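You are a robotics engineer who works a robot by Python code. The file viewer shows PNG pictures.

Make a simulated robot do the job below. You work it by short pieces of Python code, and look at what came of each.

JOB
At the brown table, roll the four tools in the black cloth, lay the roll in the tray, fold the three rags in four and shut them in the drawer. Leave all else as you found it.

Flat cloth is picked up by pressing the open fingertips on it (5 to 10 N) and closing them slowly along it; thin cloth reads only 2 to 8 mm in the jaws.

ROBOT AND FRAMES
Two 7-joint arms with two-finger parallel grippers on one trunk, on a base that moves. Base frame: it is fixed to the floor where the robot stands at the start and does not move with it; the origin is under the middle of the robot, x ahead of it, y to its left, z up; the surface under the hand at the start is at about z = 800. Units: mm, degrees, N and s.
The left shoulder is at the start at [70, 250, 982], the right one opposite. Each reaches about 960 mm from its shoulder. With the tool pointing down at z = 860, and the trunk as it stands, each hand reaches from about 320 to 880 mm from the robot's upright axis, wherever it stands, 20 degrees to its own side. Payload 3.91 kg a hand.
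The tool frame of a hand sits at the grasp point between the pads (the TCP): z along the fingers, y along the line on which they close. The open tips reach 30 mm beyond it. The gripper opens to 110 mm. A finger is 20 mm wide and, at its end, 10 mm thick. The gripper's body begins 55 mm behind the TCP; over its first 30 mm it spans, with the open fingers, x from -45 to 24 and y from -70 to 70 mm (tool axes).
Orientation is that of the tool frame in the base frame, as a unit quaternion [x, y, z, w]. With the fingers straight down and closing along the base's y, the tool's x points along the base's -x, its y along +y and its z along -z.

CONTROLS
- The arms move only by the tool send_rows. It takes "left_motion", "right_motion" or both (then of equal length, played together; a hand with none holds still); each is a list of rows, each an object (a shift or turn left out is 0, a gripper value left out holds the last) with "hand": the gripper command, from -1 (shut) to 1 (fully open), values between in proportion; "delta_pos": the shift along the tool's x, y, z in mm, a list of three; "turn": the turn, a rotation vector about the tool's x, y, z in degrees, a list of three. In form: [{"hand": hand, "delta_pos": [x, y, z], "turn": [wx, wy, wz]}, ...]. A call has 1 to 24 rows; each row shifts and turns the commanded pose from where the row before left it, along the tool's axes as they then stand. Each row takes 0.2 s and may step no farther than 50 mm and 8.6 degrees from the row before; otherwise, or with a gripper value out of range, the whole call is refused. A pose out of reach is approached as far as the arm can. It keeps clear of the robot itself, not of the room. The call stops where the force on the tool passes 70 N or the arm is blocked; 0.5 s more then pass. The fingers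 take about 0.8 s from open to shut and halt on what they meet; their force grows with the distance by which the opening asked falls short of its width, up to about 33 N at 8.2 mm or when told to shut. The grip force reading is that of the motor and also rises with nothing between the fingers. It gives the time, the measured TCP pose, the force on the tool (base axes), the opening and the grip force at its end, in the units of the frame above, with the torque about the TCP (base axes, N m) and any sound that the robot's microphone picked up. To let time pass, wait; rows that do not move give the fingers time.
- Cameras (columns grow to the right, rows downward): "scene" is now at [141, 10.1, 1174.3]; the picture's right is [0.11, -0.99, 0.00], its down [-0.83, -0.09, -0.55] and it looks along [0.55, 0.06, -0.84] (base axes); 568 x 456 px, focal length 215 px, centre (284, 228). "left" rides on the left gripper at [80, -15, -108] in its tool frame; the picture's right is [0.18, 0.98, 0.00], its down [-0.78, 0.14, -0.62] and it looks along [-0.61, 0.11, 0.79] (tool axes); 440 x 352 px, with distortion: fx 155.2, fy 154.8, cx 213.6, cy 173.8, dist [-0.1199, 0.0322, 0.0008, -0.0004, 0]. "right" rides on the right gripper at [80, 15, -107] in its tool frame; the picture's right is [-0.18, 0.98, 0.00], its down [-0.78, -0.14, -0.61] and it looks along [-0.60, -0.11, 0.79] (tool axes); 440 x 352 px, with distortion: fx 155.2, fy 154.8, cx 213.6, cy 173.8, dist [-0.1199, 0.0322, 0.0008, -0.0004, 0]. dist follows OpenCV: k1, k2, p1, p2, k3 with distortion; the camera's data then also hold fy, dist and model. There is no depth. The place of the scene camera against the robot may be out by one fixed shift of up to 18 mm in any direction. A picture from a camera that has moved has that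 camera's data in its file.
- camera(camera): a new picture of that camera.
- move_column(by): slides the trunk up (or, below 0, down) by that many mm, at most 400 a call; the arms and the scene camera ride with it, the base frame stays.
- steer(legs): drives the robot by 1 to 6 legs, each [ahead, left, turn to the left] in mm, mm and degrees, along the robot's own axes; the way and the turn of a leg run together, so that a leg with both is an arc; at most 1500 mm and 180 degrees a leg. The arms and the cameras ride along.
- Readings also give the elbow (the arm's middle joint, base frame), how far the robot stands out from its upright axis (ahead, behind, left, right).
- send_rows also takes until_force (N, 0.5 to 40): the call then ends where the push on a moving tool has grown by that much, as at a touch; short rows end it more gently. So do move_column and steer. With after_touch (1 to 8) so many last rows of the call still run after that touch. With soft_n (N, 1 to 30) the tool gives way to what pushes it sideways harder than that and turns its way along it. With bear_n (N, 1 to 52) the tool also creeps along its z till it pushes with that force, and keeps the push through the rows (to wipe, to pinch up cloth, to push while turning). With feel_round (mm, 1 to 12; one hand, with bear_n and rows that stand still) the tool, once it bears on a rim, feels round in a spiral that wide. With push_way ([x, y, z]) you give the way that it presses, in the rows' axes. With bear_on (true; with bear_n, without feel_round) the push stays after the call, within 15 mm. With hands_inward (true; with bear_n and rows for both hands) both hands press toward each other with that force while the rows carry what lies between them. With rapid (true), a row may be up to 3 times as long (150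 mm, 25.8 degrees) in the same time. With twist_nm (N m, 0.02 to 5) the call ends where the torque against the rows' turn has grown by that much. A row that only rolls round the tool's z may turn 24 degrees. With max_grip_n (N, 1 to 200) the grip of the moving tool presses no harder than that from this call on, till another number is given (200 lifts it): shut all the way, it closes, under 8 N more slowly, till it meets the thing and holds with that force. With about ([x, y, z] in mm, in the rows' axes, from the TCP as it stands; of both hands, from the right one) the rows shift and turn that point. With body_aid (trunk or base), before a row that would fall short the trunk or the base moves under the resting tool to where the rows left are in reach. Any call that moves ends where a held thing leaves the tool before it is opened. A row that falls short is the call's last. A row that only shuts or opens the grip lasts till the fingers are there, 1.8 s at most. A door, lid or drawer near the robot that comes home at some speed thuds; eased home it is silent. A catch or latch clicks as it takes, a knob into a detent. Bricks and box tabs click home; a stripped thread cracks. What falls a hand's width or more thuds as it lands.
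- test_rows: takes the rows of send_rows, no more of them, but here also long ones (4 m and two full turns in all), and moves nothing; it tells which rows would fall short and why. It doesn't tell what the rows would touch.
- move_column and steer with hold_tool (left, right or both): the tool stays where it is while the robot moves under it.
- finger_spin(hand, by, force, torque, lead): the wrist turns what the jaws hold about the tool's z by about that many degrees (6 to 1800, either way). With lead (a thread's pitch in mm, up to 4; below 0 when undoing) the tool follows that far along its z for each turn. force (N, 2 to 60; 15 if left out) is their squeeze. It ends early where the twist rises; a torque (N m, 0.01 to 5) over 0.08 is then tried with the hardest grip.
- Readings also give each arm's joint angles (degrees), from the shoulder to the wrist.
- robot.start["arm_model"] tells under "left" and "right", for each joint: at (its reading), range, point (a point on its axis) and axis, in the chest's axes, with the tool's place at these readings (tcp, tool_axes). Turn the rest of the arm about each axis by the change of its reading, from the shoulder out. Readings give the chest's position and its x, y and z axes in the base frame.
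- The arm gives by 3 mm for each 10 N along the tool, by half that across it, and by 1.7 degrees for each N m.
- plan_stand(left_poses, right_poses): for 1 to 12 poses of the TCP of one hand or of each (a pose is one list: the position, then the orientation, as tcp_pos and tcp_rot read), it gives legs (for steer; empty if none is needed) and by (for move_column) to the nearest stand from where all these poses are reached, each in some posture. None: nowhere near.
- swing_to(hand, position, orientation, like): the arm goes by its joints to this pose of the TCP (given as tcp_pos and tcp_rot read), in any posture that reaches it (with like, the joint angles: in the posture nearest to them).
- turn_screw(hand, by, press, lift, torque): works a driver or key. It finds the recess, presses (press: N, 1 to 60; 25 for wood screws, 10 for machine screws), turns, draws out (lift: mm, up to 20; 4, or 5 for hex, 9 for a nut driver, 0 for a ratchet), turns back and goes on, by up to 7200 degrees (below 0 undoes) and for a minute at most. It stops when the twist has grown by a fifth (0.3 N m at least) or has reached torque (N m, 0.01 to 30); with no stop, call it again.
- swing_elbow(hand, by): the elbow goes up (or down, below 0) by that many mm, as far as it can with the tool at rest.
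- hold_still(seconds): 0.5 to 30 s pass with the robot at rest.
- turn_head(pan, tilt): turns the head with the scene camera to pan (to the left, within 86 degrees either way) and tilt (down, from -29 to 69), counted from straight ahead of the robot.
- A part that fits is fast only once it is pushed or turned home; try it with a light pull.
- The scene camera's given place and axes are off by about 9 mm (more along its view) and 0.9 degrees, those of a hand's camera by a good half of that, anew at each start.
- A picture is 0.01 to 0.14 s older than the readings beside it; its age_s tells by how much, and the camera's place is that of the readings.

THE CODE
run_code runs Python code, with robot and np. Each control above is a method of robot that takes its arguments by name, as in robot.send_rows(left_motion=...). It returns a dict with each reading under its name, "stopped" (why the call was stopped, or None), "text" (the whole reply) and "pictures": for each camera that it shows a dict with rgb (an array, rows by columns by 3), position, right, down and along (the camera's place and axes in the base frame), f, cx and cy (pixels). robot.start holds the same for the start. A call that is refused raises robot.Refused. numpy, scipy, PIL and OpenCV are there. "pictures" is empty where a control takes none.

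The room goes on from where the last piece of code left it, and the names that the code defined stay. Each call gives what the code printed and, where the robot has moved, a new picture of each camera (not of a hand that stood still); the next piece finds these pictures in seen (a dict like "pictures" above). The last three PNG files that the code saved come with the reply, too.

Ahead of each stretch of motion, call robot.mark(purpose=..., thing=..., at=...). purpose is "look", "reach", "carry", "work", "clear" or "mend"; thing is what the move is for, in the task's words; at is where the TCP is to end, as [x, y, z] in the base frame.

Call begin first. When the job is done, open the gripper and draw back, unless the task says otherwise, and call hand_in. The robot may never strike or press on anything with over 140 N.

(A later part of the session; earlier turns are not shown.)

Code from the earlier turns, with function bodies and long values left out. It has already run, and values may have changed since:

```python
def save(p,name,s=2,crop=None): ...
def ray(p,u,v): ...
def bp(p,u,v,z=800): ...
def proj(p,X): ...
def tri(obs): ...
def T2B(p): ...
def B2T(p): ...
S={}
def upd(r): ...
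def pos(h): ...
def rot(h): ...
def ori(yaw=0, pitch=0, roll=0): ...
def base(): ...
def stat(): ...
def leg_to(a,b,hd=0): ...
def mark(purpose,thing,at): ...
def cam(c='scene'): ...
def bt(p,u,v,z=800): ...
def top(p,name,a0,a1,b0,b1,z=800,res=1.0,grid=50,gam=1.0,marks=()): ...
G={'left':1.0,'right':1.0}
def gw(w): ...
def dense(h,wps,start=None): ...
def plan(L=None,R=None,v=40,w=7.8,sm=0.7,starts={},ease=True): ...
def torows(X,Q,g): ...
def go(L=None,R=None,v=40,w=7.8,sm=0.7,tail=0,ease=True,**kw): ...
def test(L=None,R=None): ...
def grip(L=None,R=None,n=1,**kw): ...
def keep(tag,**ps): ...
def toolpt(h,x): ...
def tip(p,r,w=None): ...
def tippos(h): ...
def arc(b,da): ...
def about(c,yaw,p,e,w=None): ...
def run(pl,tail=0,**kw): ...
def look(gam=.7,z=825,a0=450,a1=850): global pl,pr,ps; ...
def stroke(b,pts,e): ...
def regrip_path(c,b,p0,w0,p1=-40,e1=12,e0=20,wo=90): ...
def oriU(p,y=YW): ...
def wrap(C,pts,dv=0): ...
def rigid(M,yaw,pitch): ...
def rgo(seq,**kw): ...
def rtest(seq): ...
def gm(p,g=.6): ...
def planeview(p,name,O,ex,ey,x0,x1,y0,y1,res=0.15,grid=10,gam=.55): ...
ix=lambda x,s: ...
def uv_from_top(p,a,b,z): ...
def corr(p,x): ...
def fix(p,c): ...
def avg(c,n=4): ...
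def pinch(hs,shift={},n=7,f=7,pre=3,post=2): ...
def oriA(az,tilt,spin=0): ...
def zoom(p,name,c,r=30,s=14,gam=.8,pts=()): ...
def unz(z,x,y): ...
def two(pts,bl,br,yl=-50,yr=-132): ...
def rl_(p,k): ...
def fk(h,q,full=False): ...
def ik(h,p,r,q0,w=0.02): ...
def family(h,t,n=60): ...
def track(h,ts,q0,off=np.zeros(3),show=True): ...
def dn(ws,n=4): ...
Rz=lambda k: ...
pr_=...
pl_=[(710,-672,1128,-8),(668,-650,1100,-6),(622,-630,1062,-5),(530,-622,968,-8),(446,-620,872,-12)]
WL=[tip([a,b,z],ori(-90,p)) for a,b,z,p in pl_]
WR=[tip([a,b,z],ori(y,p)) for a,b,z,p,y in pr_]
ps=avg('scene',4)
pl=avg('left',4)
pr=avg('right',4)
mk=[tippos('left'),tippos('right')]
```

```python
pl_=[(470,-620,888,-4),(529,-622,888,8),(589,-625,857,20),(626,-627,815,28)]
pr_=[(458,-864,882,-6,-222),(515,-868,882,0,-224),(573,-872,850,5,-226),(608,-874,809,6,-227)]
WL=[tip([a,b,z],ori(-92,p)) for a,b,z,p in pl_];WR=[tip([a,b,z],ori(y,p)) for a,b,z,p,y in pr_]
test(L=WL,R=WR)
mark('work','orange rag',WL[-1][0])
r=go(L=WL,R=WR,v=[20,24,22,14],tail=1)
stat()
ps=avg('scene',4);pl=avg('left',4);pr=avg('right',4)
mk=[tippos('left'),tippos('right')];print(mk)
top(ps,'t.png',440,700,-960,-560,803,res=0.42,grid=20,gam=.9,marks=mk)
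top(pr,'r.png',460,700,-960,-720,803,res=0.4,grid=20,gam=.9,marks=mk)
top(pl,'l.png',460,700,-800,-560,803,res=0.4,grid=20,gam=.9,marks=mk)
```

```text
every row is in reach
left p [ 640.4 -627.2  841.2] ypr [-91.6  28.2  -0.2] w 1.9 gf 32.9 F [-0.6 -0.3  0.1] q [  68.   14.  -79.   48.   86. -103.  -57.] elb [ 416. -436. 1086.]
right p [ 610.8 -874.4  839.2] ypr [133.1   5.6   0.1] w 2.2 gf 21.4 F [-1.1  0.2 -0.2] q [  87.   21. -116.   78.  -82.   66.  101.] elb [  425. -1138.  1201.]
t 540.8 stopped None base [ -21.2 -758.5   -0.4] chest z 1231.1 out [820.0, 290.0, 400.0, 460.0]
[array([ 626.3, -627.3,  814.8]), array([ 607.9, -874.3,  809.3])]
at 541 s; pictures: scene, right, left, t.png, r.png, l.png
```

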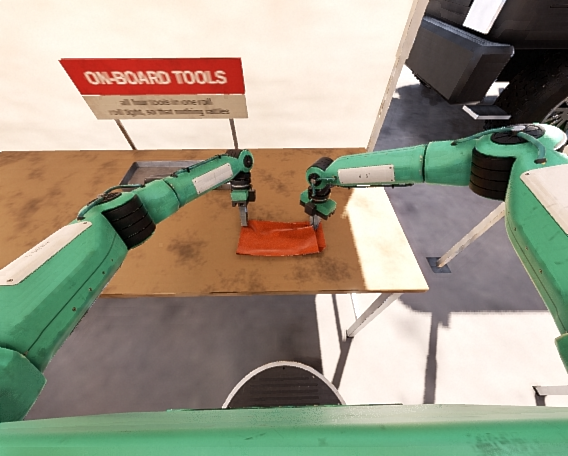

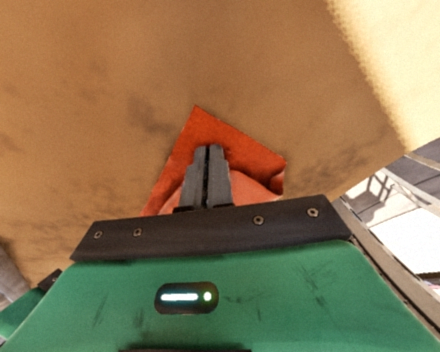

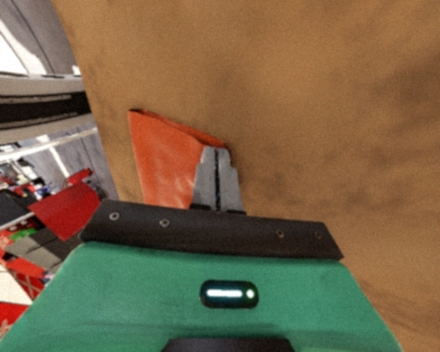

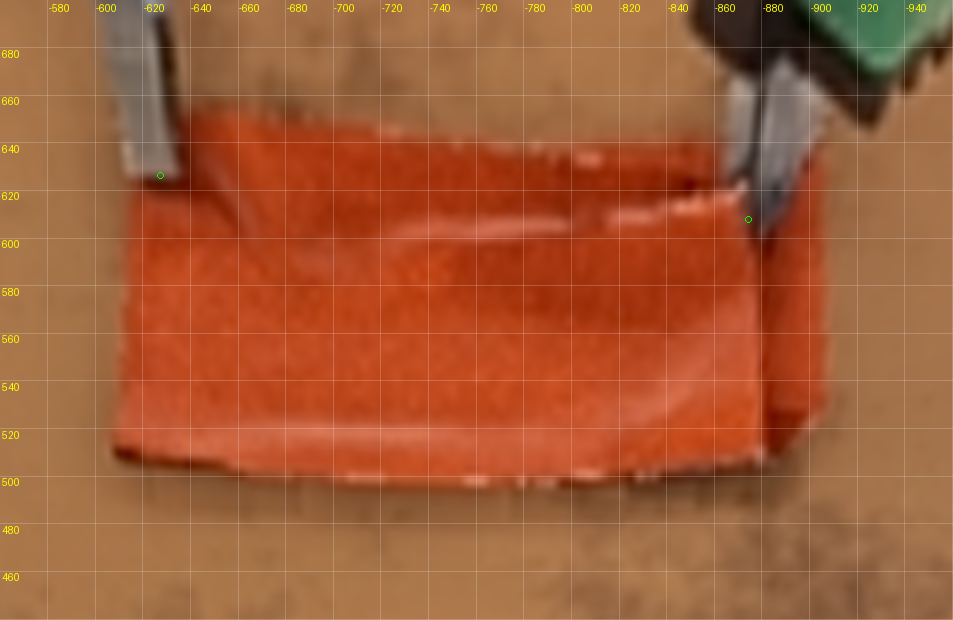

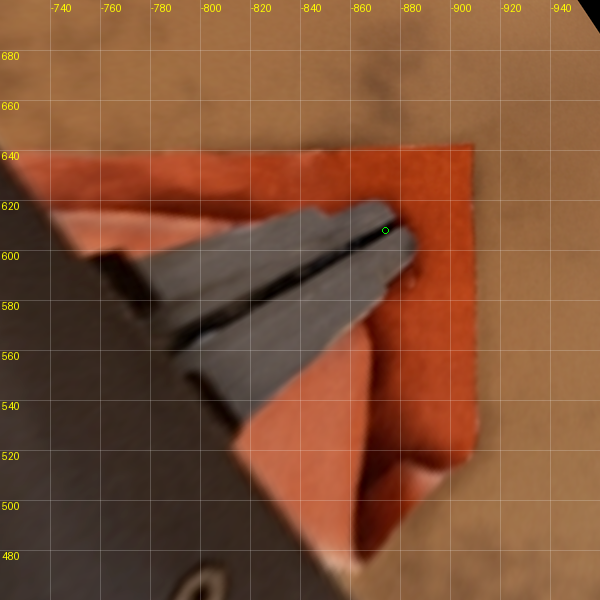

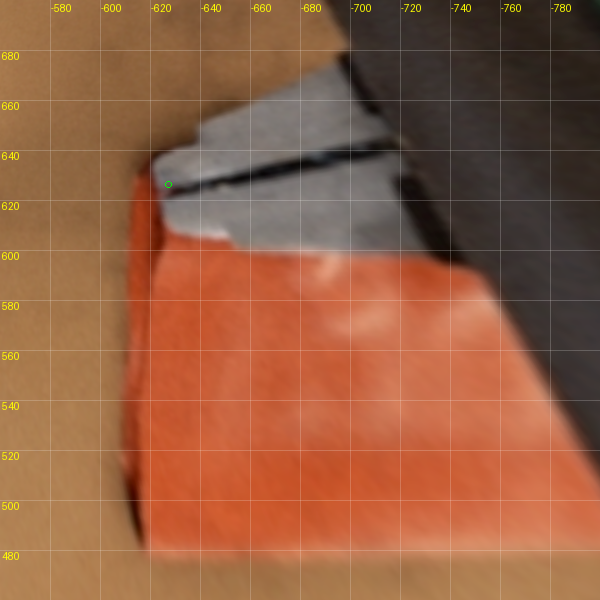

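```python
mark('mend','orange rag',[612,-900,880])
WL=[tip([624,-636,826],ori(-92,28)),tip([624,-651,828],ori(-92,28))]
WR=[tip([606,-882,842],ori(-227,6)),tip([610,-900,850],ori(-227,6))]
r=go(L=WL,R=WR,v=12,tail=1)
stat()
ps=avg('scene',6);pr=avg('right',6)
mk=[tippos('left'),tippos('right')]
zoom(ps,'s.png',(318,232),r=28,s=14,gam=.9)
zoom(pr,'r.png',(225,150),r=75,s=6,gam=.9)
```

```text
left p [ 637.9 -650.8  854.5] ypr [-92.3  27.7   0.1] w 1.9 gf 32.5 F [-0.8 -0.2 -0.4] q [  69.   12.  -80.   49.   88. -102.  -54.] elb [ 419. -446. 1094.]
right p [ 613.2 -900.1  880.5] ypr [133.1   6.1   0.2] w 2.2 gf 21.7 F [-0.4  0.7 -0.8] q [  91.   25. -116.   81.  -80.   68.   99.] elb [  417. -1162.  1229.]
t 542.6 stopped None base [ -21.2 -758.5   -0.4] chest z 1231.4 out [810.0, 290.0, 390.0, 490.0]
at 543 s; pictures: scene, right, left, s.png, r.png
```

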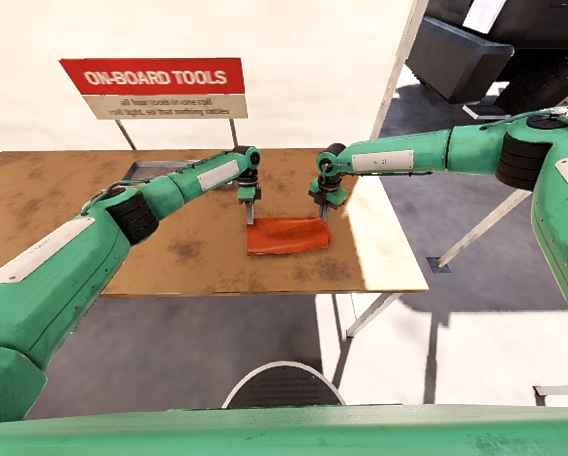

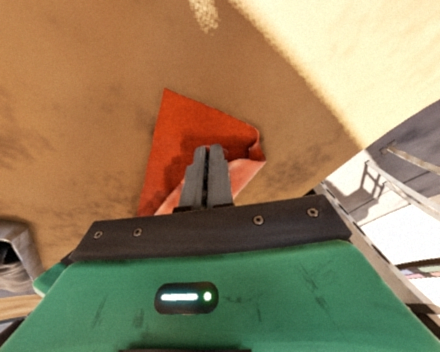

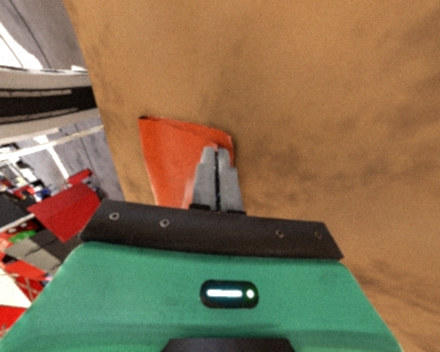

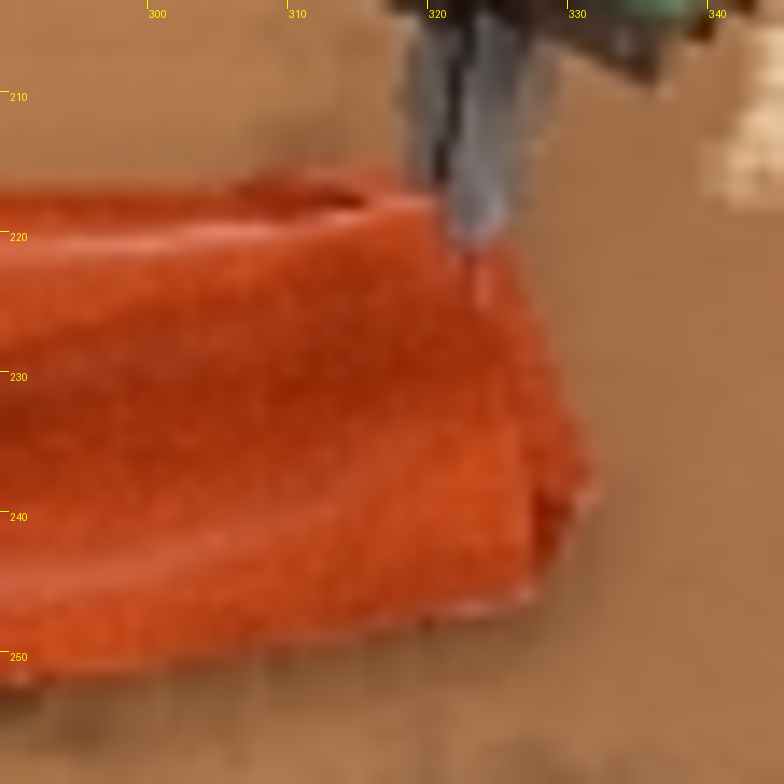

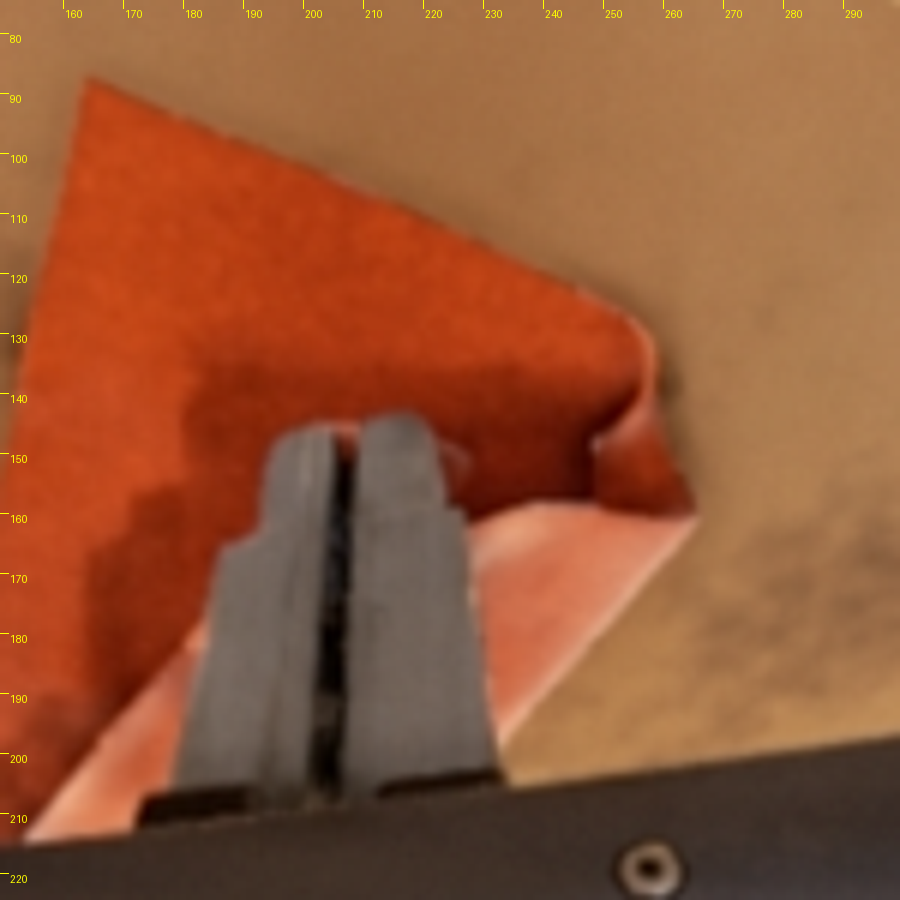

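```python
pl=avg('left',6)
top(ps,'t.png',460,720,-980,-580,803,res=0.42,grid=20,gam=.9,marks=mk)
top(pr,'r.png',460,720,-980,-740,803,res=0.4,grid=20,gam=.9,marks=mk)
top(pl,'l.png',460,720,-820,-580,803,res=0.4,grid=20,gam=.9,marks=mk)
```

```text
at 543 s; pictures: t.png, r.png, l.png
```

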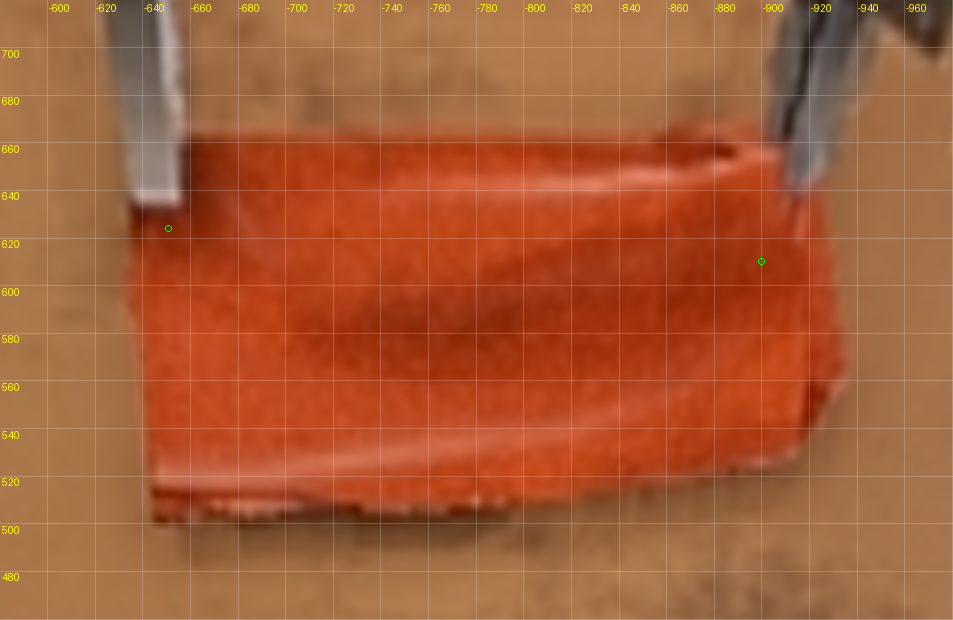

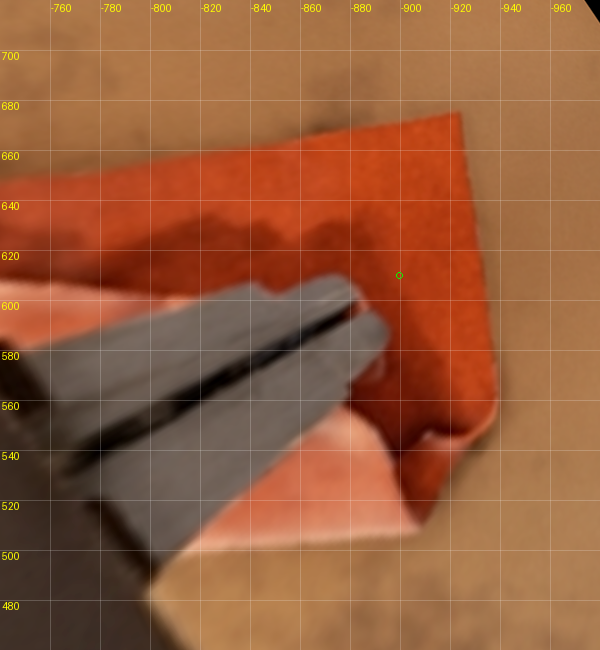

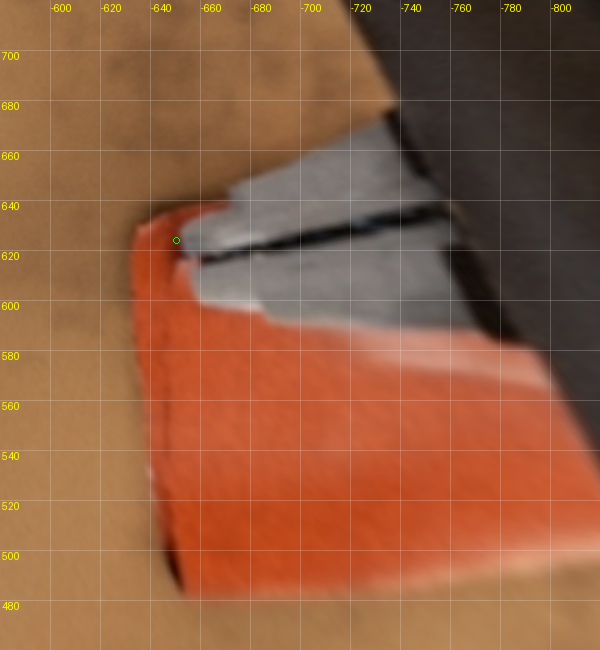

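```python
for t in (45,55):
    WR=[tip([630,-915,845],oriA(-47,t,180)),tip([640,-922,825],oriA(-47,t,180)),tip([622,-898,812],oriA(-47,t-15,180)),tip([618,-893,808],oriA(-47,5,180))]
    test(R=WR)
    for x in track('right',WR,S['right_joint angles']): print(x,fk('right',x[2],True)[2][3].round())
```

```text
every row is in reach
(0, 26, array([  86.,   16., -120.,   91., -131.,   89.,  135.])) [  437. -1105.  1194.]
(0, 27, array([  83.,   17., -119.,   88., -134.,   88.,  133.])) [  433. -1112.  1174.]
(0, 34, array([  81.,   20., -113.,   88., -125.,   81.,  127.])) [  425. -1131.  1163.]
(0, 42, array([  78.,   26., -102.,   82., -104.,   73.,  108.])) [  408. -1169.  1150.]
every row is in reach
(0, 21, array([  86.,   12., -125.,   90., -136.,   94.,  140.])) [  442. -1079.  1192.]
(0, 22, array([  83.,   12., -125.,   87., -138.,   93.,  139.])) [  440. -1079.  1171.]
(0, 29, array([  82.,   16., -118.,   89., -131.,   86.,  134.])) [  434. -1105.  1167.]
(0, 42, array([  77.,   26., -102.,   82., -105.,   73.,  107.])) [  407. -1169.  1144.]
at 543 s; pictures: scene
```

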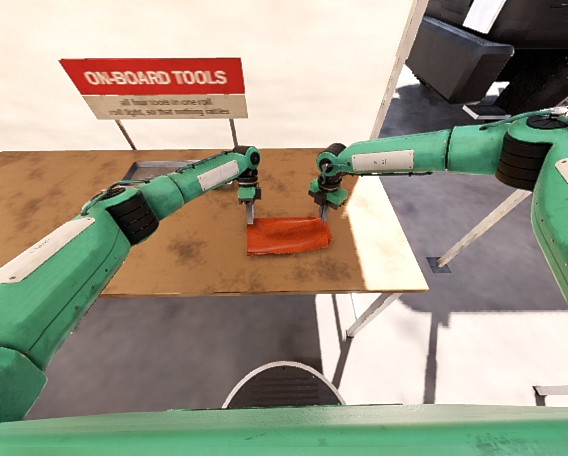

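```python
WR=[tip([620,-906,848],oriA(-47,28,180)),tip([634,-913,840],oriA(-47,55,180)),tip([632,-907,823],oriA(-47,56,180)),tip([625,-898,814],oriA(-47,55,180)),tip([622,-895,810],oriA(-47,28,180)),tip([622,-895,808],oriA(-47,4,180))]
WL=[tip(p,ori(-88,28)) for p in [(622,-657,826),(620,-663,822),(616,-657,818),(612,-649,816),(610,-646,815),(610,-646,815)]]
test(L=WL,R=WR)
r=go(L=WL,R=WR,v=[14,14,8,7,10,10],sm=0.4,tail=1)
stat()
ps=avg('scene',6);pr=avg('right',6);pl=avg('left',6)
mk=[tippos('left'),tippos('right')]
top(ps,'t.png',460,720,-980,-580,803,res=0.42,grid=20,gam=.9,marks=mk)
top(pr,'r.png',480,720,-980,-780,803,res=0.3,grid=20,gam=.9,marks=mk)
top(pl,'l.png',460,720,-820,-580,803,res=0.45,grid=20,gam=.9,marks=mk)
```

```text
every row is in reach
left p [ 624.1 -646.1  842.3] ypr [-87.9  28.   -0. ] w 1.9 gf 32.7 F [-0.7 -0.4 -0.3] q [  67.   14.  -80.   53.   87. -102.  -49.] elb [ 413. -433. 1083.]
right p [ 621.6 -893.4  837.8] ypr [133.   -2.6  -3.2] w 2.2 gf 21.6 F [-0.7  0.2 -0.3] q [  83.   25. -111.   82.  -98.   67.  107.] elb [  415. -1160.  1182.]
t 547.4 stopped None base [ -21.2 -758.5   -0.4] chest z 1232.1 out [800.0, 290.0, 400.0, 480.0]
at 547 s; pictures: scene, right, left, t.png, r.png, l.png
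```

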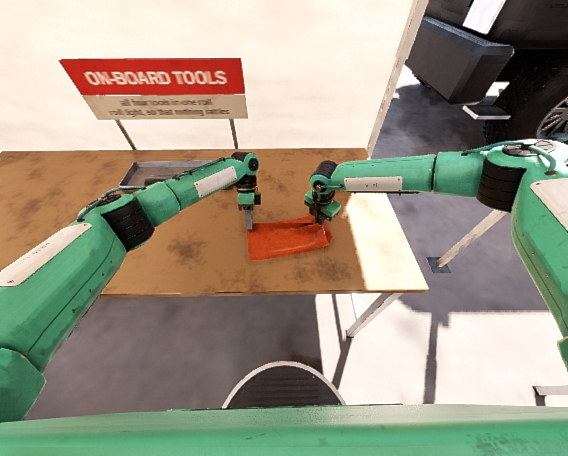

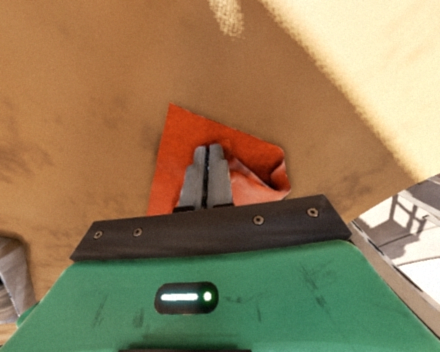

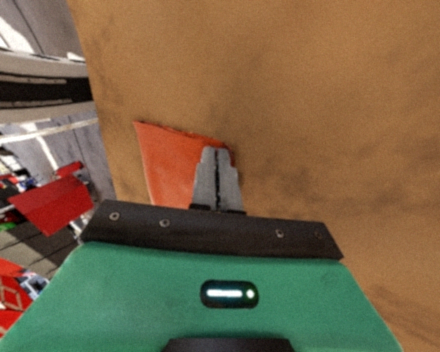

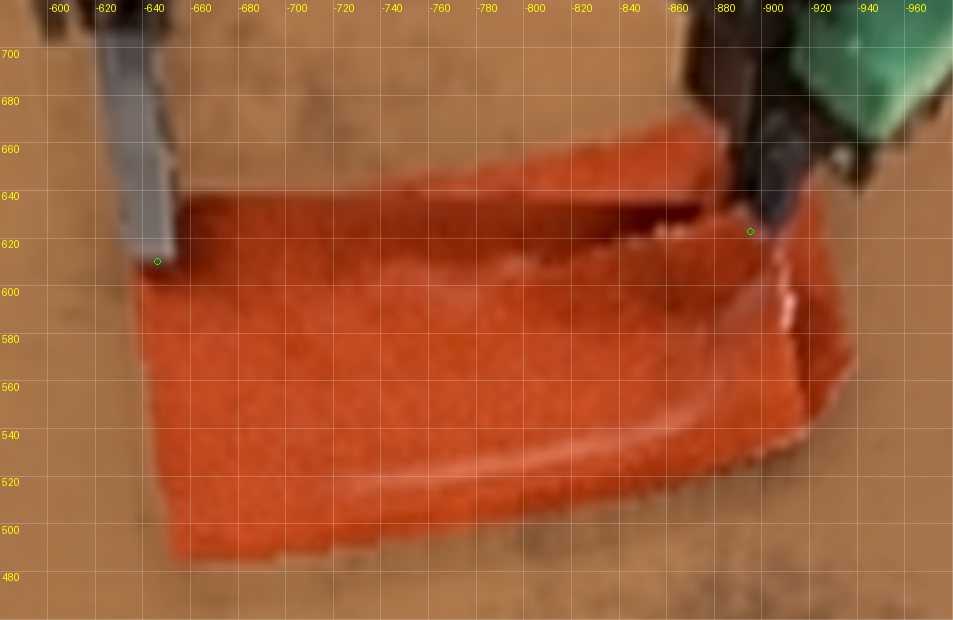

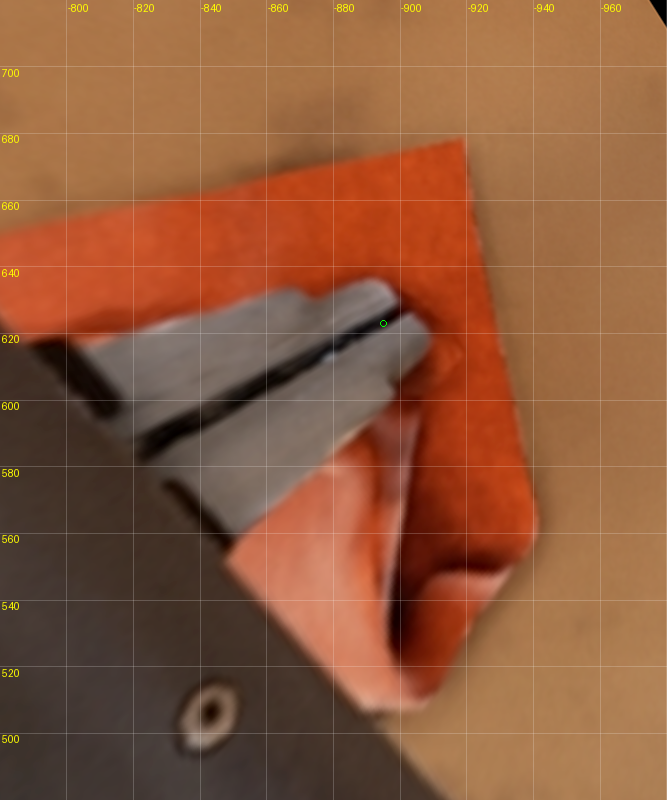

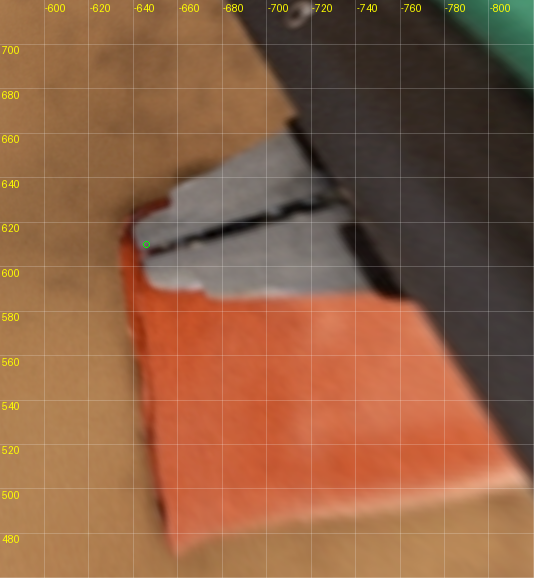

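```python
WR=[tip([627,-896,804],oriA(-47,2,180)),tip([629,-898,804],oriA(-47,2,180),46),tip([634,-904,830],oriA(-47,2,180),46),tip([640,-935,880],oriA(-60,-8,180),40)]
r=go(R=WR,v=[6,0.6,14,22],sm=0.2,tail=1)
stat()
ps=avg('scene',6);pr=avg('right',6)
top(ps,'t.png',460,720,-980,-580,803,res=0.42,grid=20,gam=.9)
top(pr,'r.png',480,720,-980,-780,803,res=0.3,grid=20,gam=.9)
```

```text
left p [ 624.2 -646.2  841.9] ypr [-87.9  28.   -0. ] w 1.9 gf 32.6 F [-0.7  0.1 -0.2] q [  67.   14.  -80.   53.   87. -102.  -49.] elb [ 413. -433. 1083.]
right p [ 641.1 -939.4  909.3] ypr [119.5   4.    7. ] w 40.6 gf 0.2 F [-1.1 -0.  -0.7] q [  86.   33. -103.   80.  -83.   72.  105.] elb [  393. -1210.  1201.]
t 550.5 stopped None base [ -21.2 -758.5   -0.3] chest z 1232.1 out [800.0, 290.0, 400.0, 530.0]
at 551 s; pictures: scene, right, t.png, r.png
```

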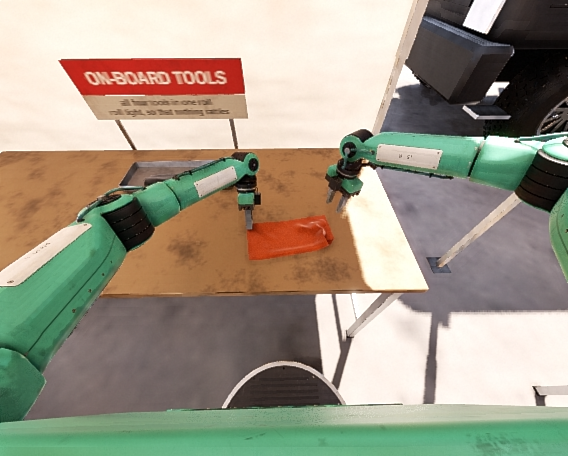

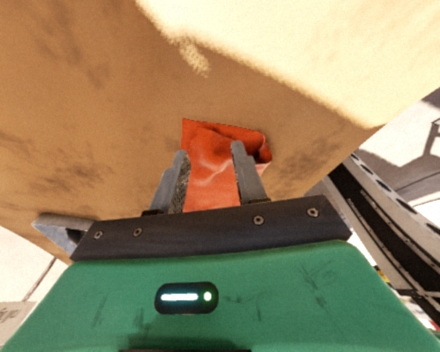

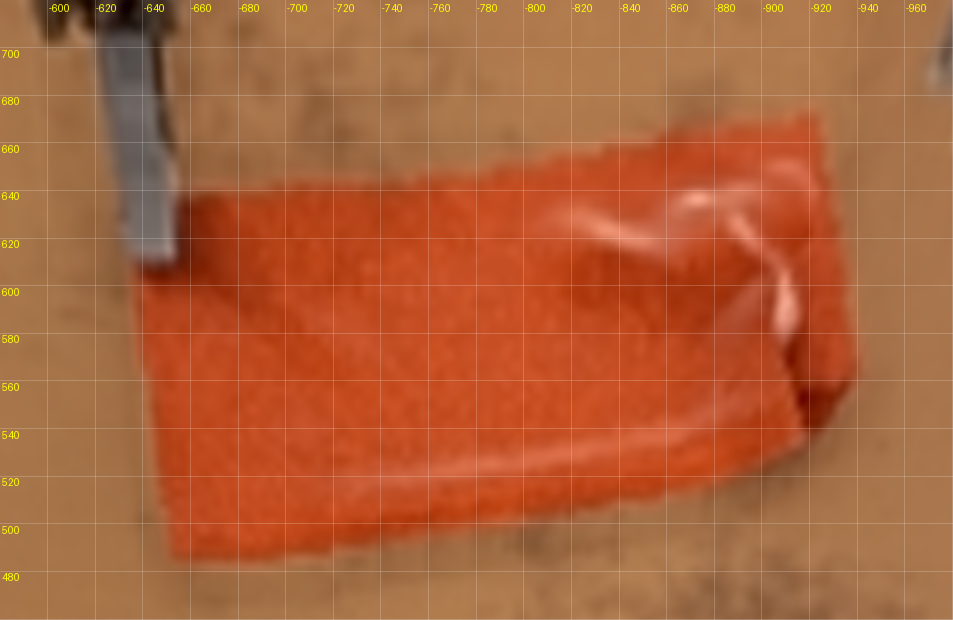

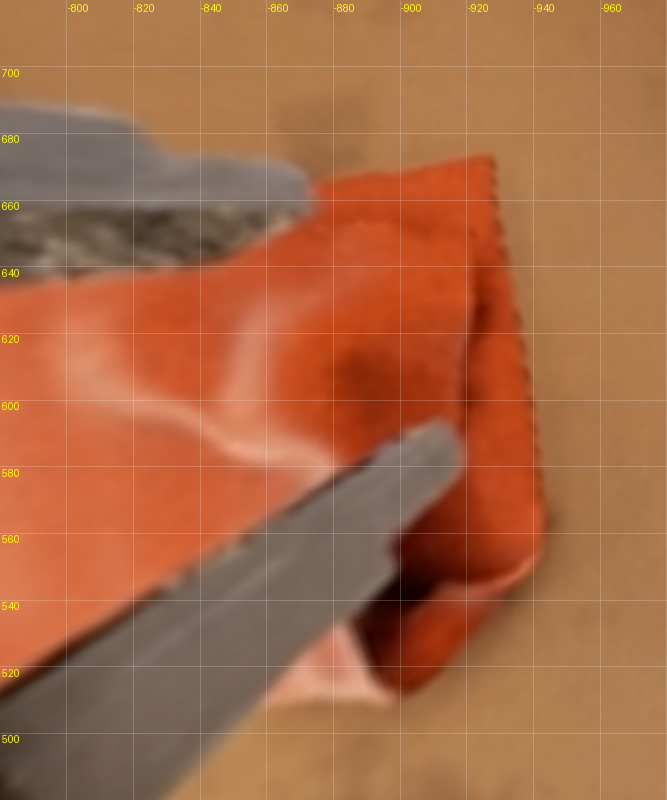

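```python
zoom(pr,'z.png',(225,150),r=50,s=9,gam=.9)
mark('clear','orange rag',[640,-700,900])
RL=ori(-88,28)
WL=[tip([610,-646,817],RL,19),tip([630,-645,824],RL,24),tip([655,-655,865],ori(-70,14),34),([610,-715,915],ori(-25,0),46)]
WR=[tip([640,-936,881],oriA(-60,-8,180),40),tip([635,-945,890],oriA(-60,-8,180),40),tip([600,-1000,920],ori(-235,0),40),([540,-1060,960],ori(-220,0),40)]
r=go(L=WL,R=WR,v=[1,11,22,28])
stat()
ps=avg('scene',6);pl=avg('left',6)
top(ps,'t.png',460,720,-980,-580,803,res=0.42,grid=20,gam=.9)
top(pl,'l.png',460,720,-980,-580,803,res=0.42,grid=20,gam=.9)
```

```text
left p [ 610.1 -714.7  914.7] ypr [-25.3   0.2   0.2] w 44.9 gf 0.0 F [-0.7  0.1 -0.4] q [ 70.  19. -79.  82.  71. -92.  36.] elb [ 412. -398. 1104.]
right p [  539.7 -1060.8   959.7] ypr [139.8   0.1   0.2] w 40.6 gf 0.2 F [-0.8  0.3 -0.7] q [  94.   55. -107.  106.  -92.   76.   91.] elb [  292. -1326.  1243.]
t 554.3 stopped None base [ -21.2 -758.5   -0.4] chest z 1231.2 out [680.0, 290.0, 440.0, 650.0]
at 554 s; pictures: scene, right, left, z.png, t.png, l.png
```

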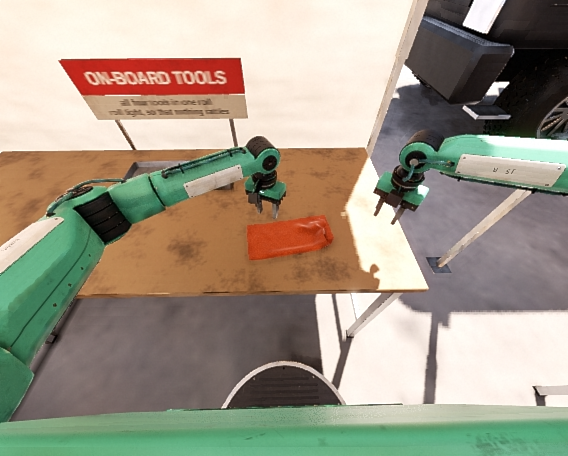

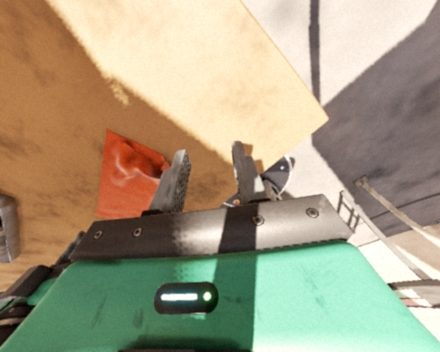

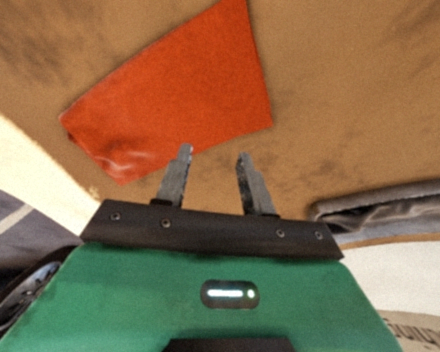

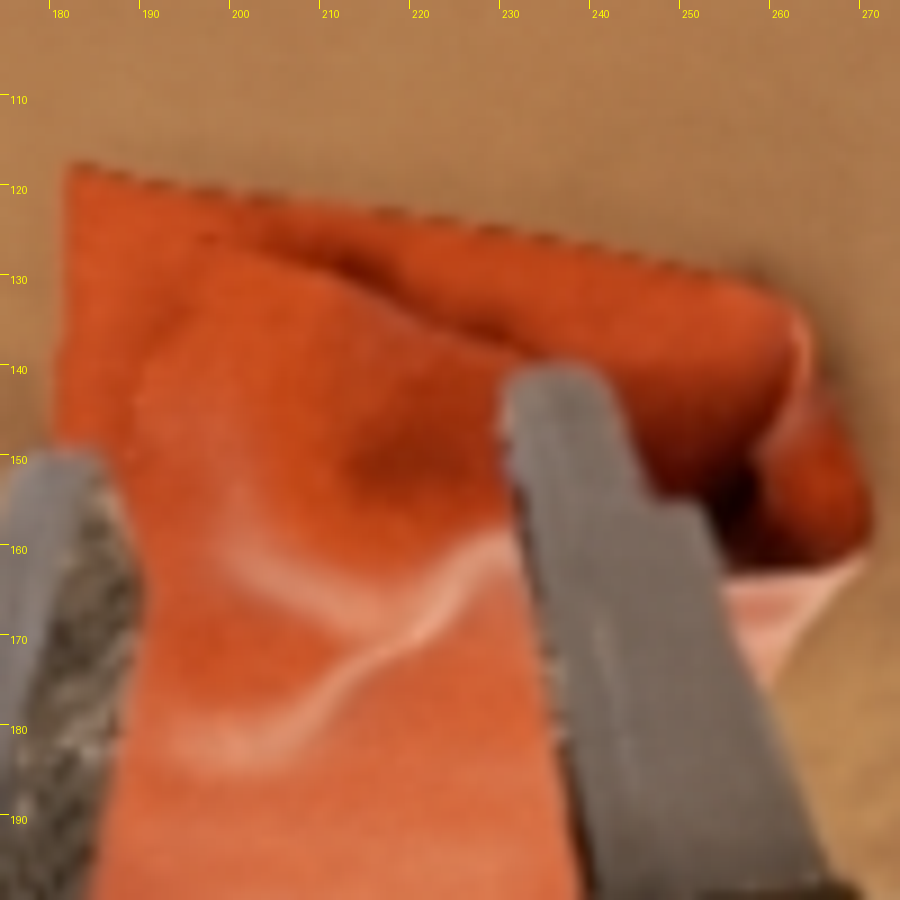

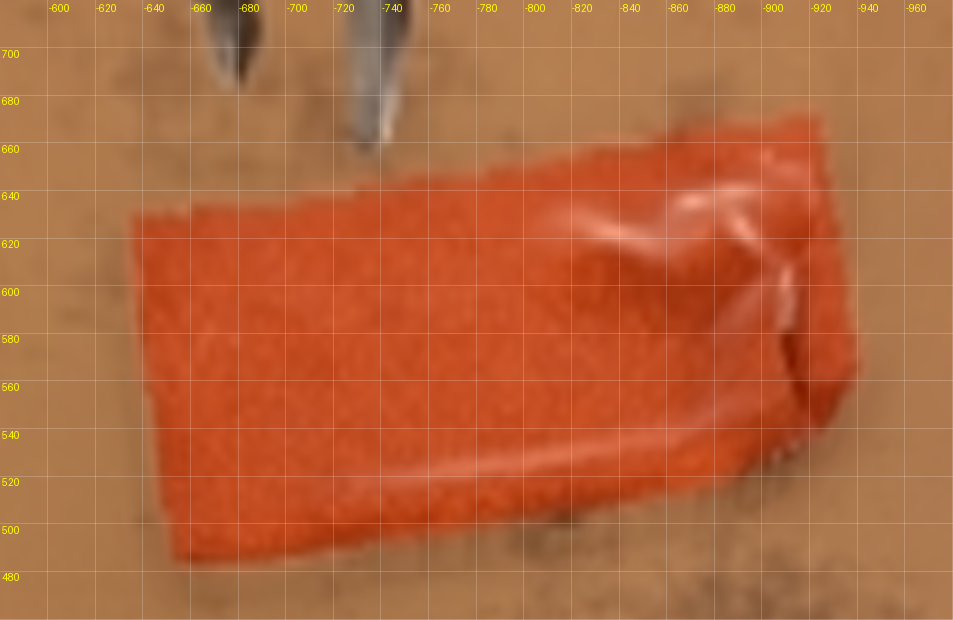

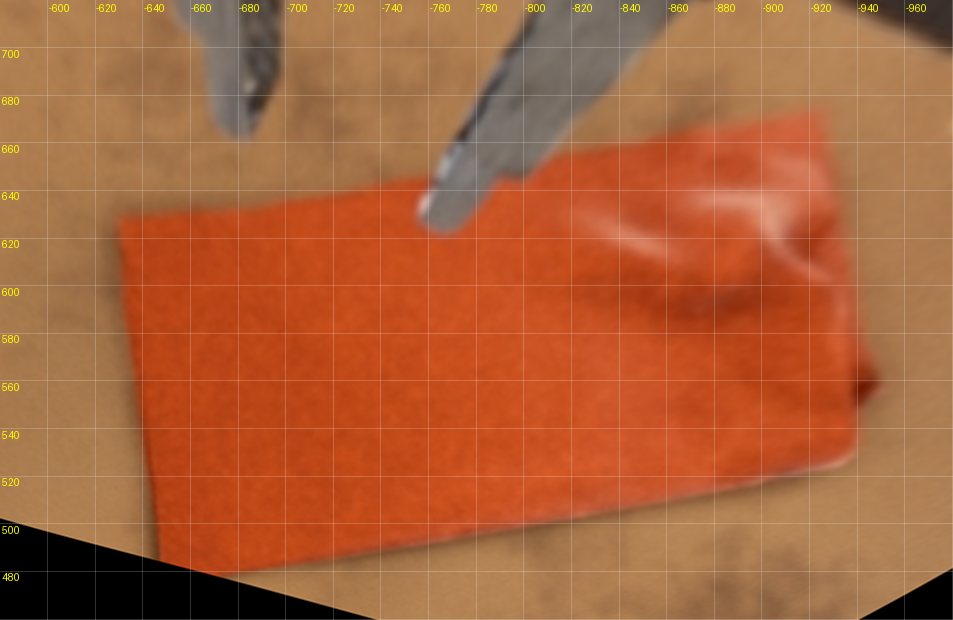

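```python
def pinch2(h,w0,f=8):
    ws=np.linspace(w0,13,8)[1:]
    rows=[{'hand':G[h]}]*3+[{'hand':float(gw(x))} for x in ws]+[{'hand':-1.0}]*4
    G[h]=-1.0
    return upd(robot.send_rows(**{h+'_motion':rows},bear_n=f))
mark('reach','orange rag',[578,-796,833])
r=go(L=[([586,-782,882],ori(2,0),52),([578,-796,858],ori(8.3,0),52),([578,-796,839],ori(8.3,0),52)],v=[26,18,12])
mark('work','orange rag',[578,-796,832])
r=pinch2('left',52)
stat()
pl2=avg('left',4);ps=avg('scene',4)
top(pl2,'l.png',450,720,-990,-590,803,res=0.45,grid=20,gam=.9,marks=[pos('left')])
top(ps,'t.png',450,720,-990,-590,803,res=0.45,grid=20,gam=.9,marks=[pos('left')])
```

```text
left p [ 578.7 -797.1  832.7] ypr [ 8.2 -0.3 -0.5] w 10.9 gf 31.1 F [ 0.5 -0.9  7.5] q [ 62.   9. -80.  76.  62. -88.  73.] elb [ 402. -467. 1046.]
right p [  539.8 -1060.7   959.5] ypr [139.8   0.1   0.2] w 40.6 gf 0.0 F [-0.8  0.2 -0.9] q [  94.   54. -107.  106.  -92.   76.   91.] elb [  293. -1325.  1242.]
t 559.5 stopped None base [ -21.2 -758.5   -0.4] chest z 1230.9 out [650.0, 290.0, 360.0, 650.0]
at 560 s; pictures: scene, left, l.png, t.png
```

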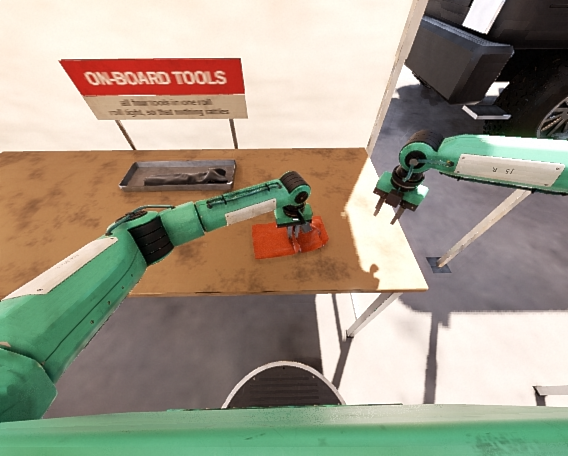

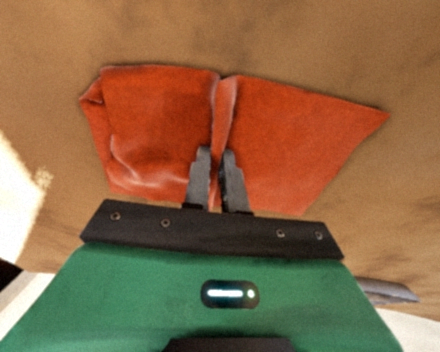

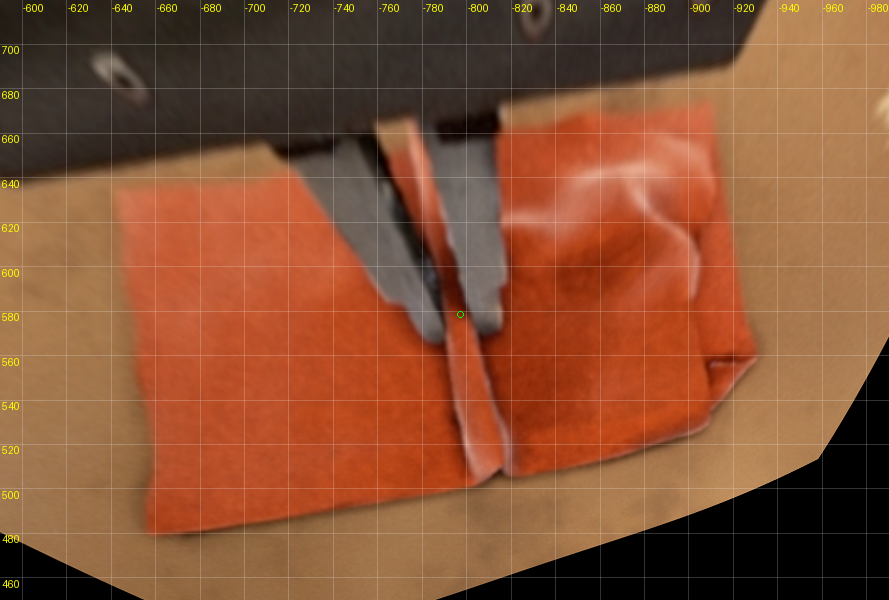

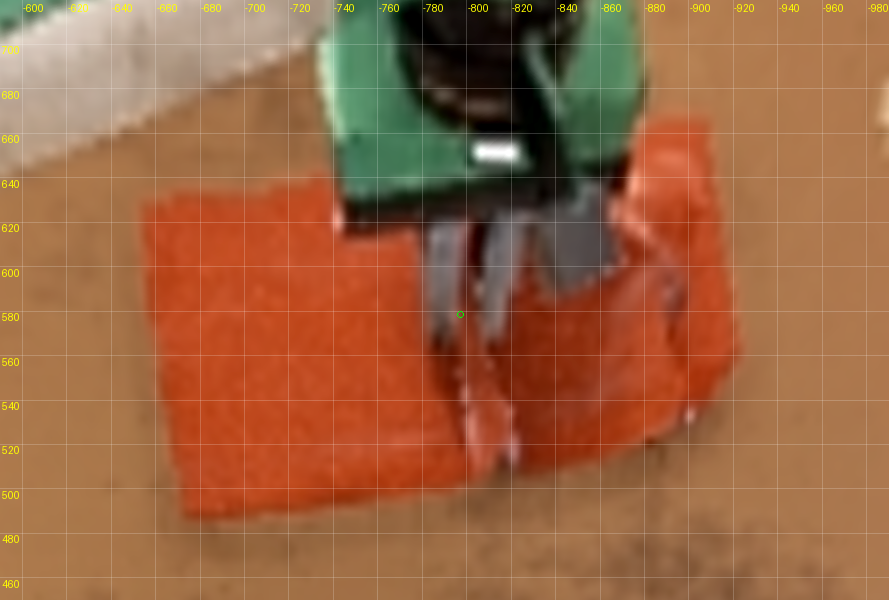

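```python
mark('work','orange rag',[560,-770,1005])
r=go(L=[([578,-797,850],ori(8.3,0)),([578,-797,920],ori(7,0)),([560,-770,1005],ori(0,0))],v=[6,14,17],tail=2)
stat()
ps=avg('scene',6);pl=avg('left',4);pr=avg('right',4)
zoom(ps,'s.png',(290,220),r=45,s=9,gam=.9)
zoom(pl,'l.png',(215,115),r=70,s=6,gam=.9)
planeview(pr,'v.png',[0,pos('left')[1]-10,0],[1,0,0],[0,0,1],420,700,780,1040,res=0.4,grid=20,gam=.9)
```

```text
left p [ 560.5 -770.6 1000.7] ypr [0.2 0.2 0.4] w 10.5 gf 30.6 F [-0.7  0.1 -0.7] q [  74.   14.  -74.   90.   74. -102.   73.] elb [ 428. -429. 1127.]
right p [  540.  -1060.8   959.2] ypr [139.8   0.1   0.2] w 40.6 gf 0.0 F [-0.8  0.2 -0.9] q [  94.   55. -107.  106.  -92.   76.   91.] elb [  294. -1325.  1243.]
t 563.1 stopped None base [ -21.2 -758.5   -0.4] chest z 1231.1 out [640.0, 290.0, 400.0, 650.0]
at 564 s; pictures: scene, left, s.png, l.png, v.png
```

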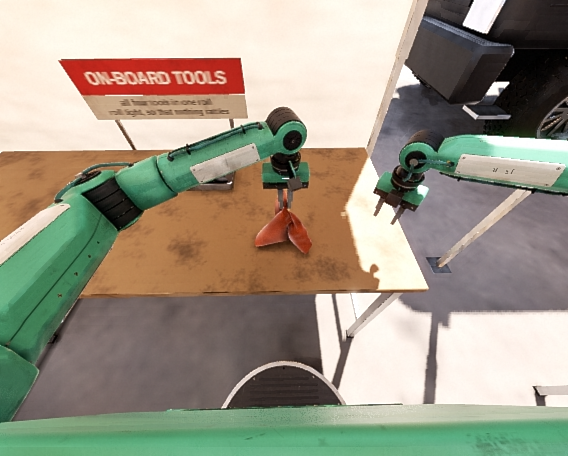

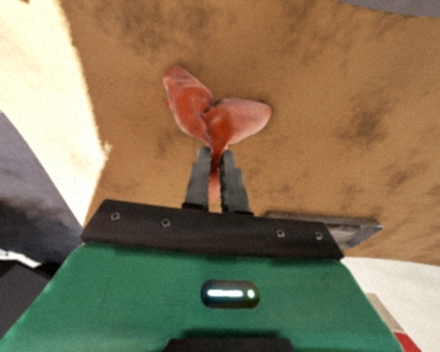

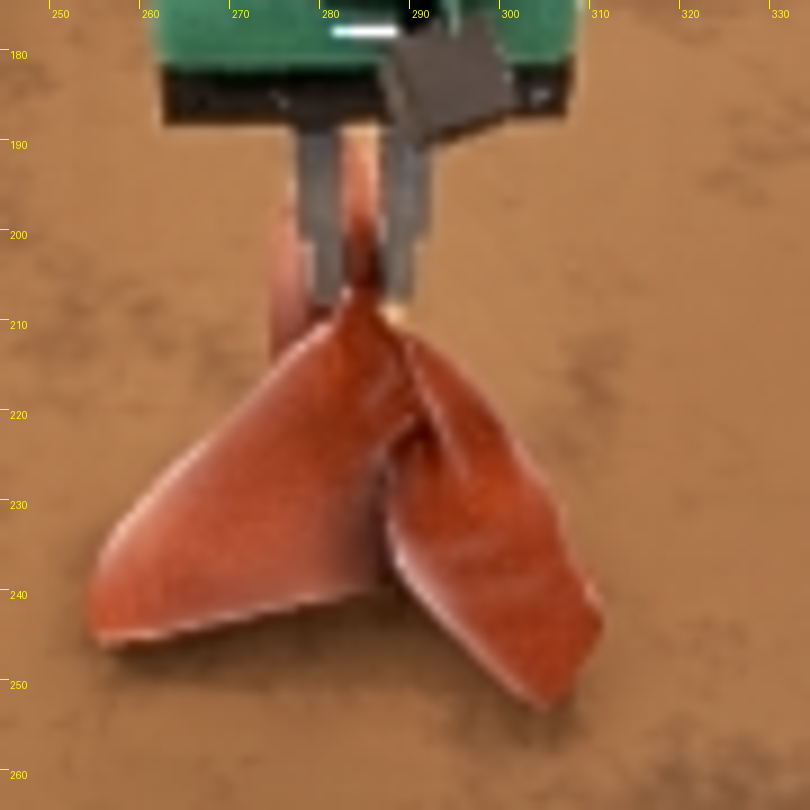

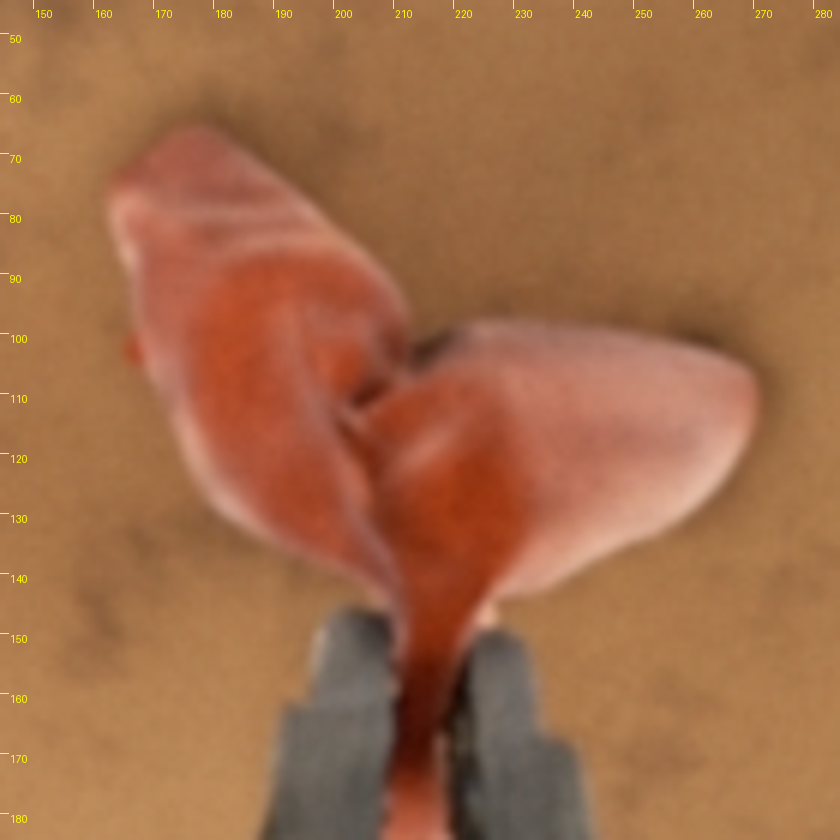

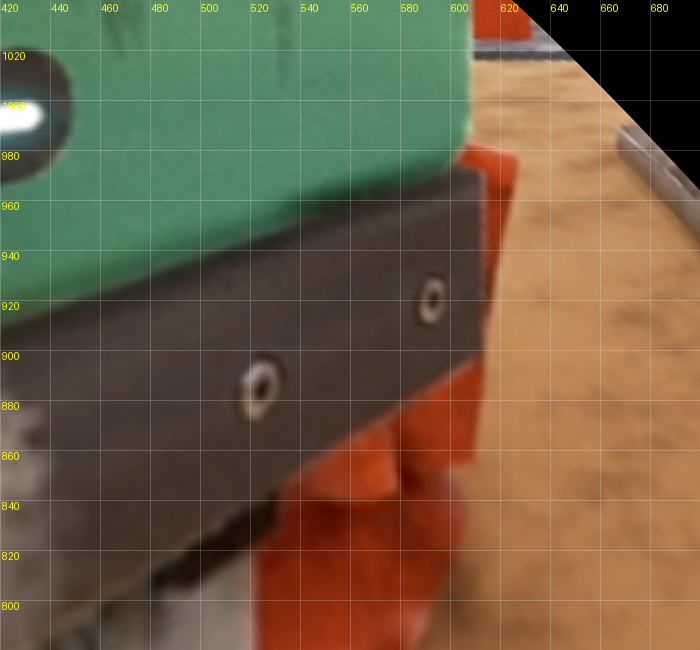

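```python
WL=[tip([575,-765,1015],ori(-35,0)),tip([590,-760,1045],ori(-80,-3))]
WR=[tip([520,-1030,945],oriA(10,25,180),34),tip([530,-975,965],oriA(72,58,180),30)]
test(L=WL,R=WR)
mark('mend','orange rag',WR[-1][0])
r=go(L=WL,R=WR,v=22,tail=3)
stat()
ps=avg('scene',6);pl=avg('left',4);pr=avg('right',6)
zoom(ps,'s.png',(290,215),r=50,s=9,gam=.9)
zoom(pl,'l.png',(215,110),r=70,s=6,gam=.9)
zoom(pr,'r.png',(205,105),r=70,s=6,gam=.9)
```

```text
every row is in reach
left p [ 588.3 -759.8 1074.6] ypr [-79.9  -3.1  -0.3] w 3.1 gf 5.2 F [-0.9  0.2 -0.6] q [  83.   16.  -75.   88.   80. -101.   -9.] elb [ 438. -421. 1189.]
right p [ 522.4 -998.8  980.4] ypr [-99.4 -14.9  56.6] w 31.6 gf 0.0 F [-0.9 -0.1  0.3] q [ 78.  70. -98. 111. -47.  30. -67.] elb [  198. -1378.  1194.]
t 568.7 stopped None base [ -21.2 -758.5   -0.4] chest z 1229.7 out [670.0, 290.0, 410.0, 700.0]
at 570 s; pictures: scene, right, left, s.png, l.png, r.png
```

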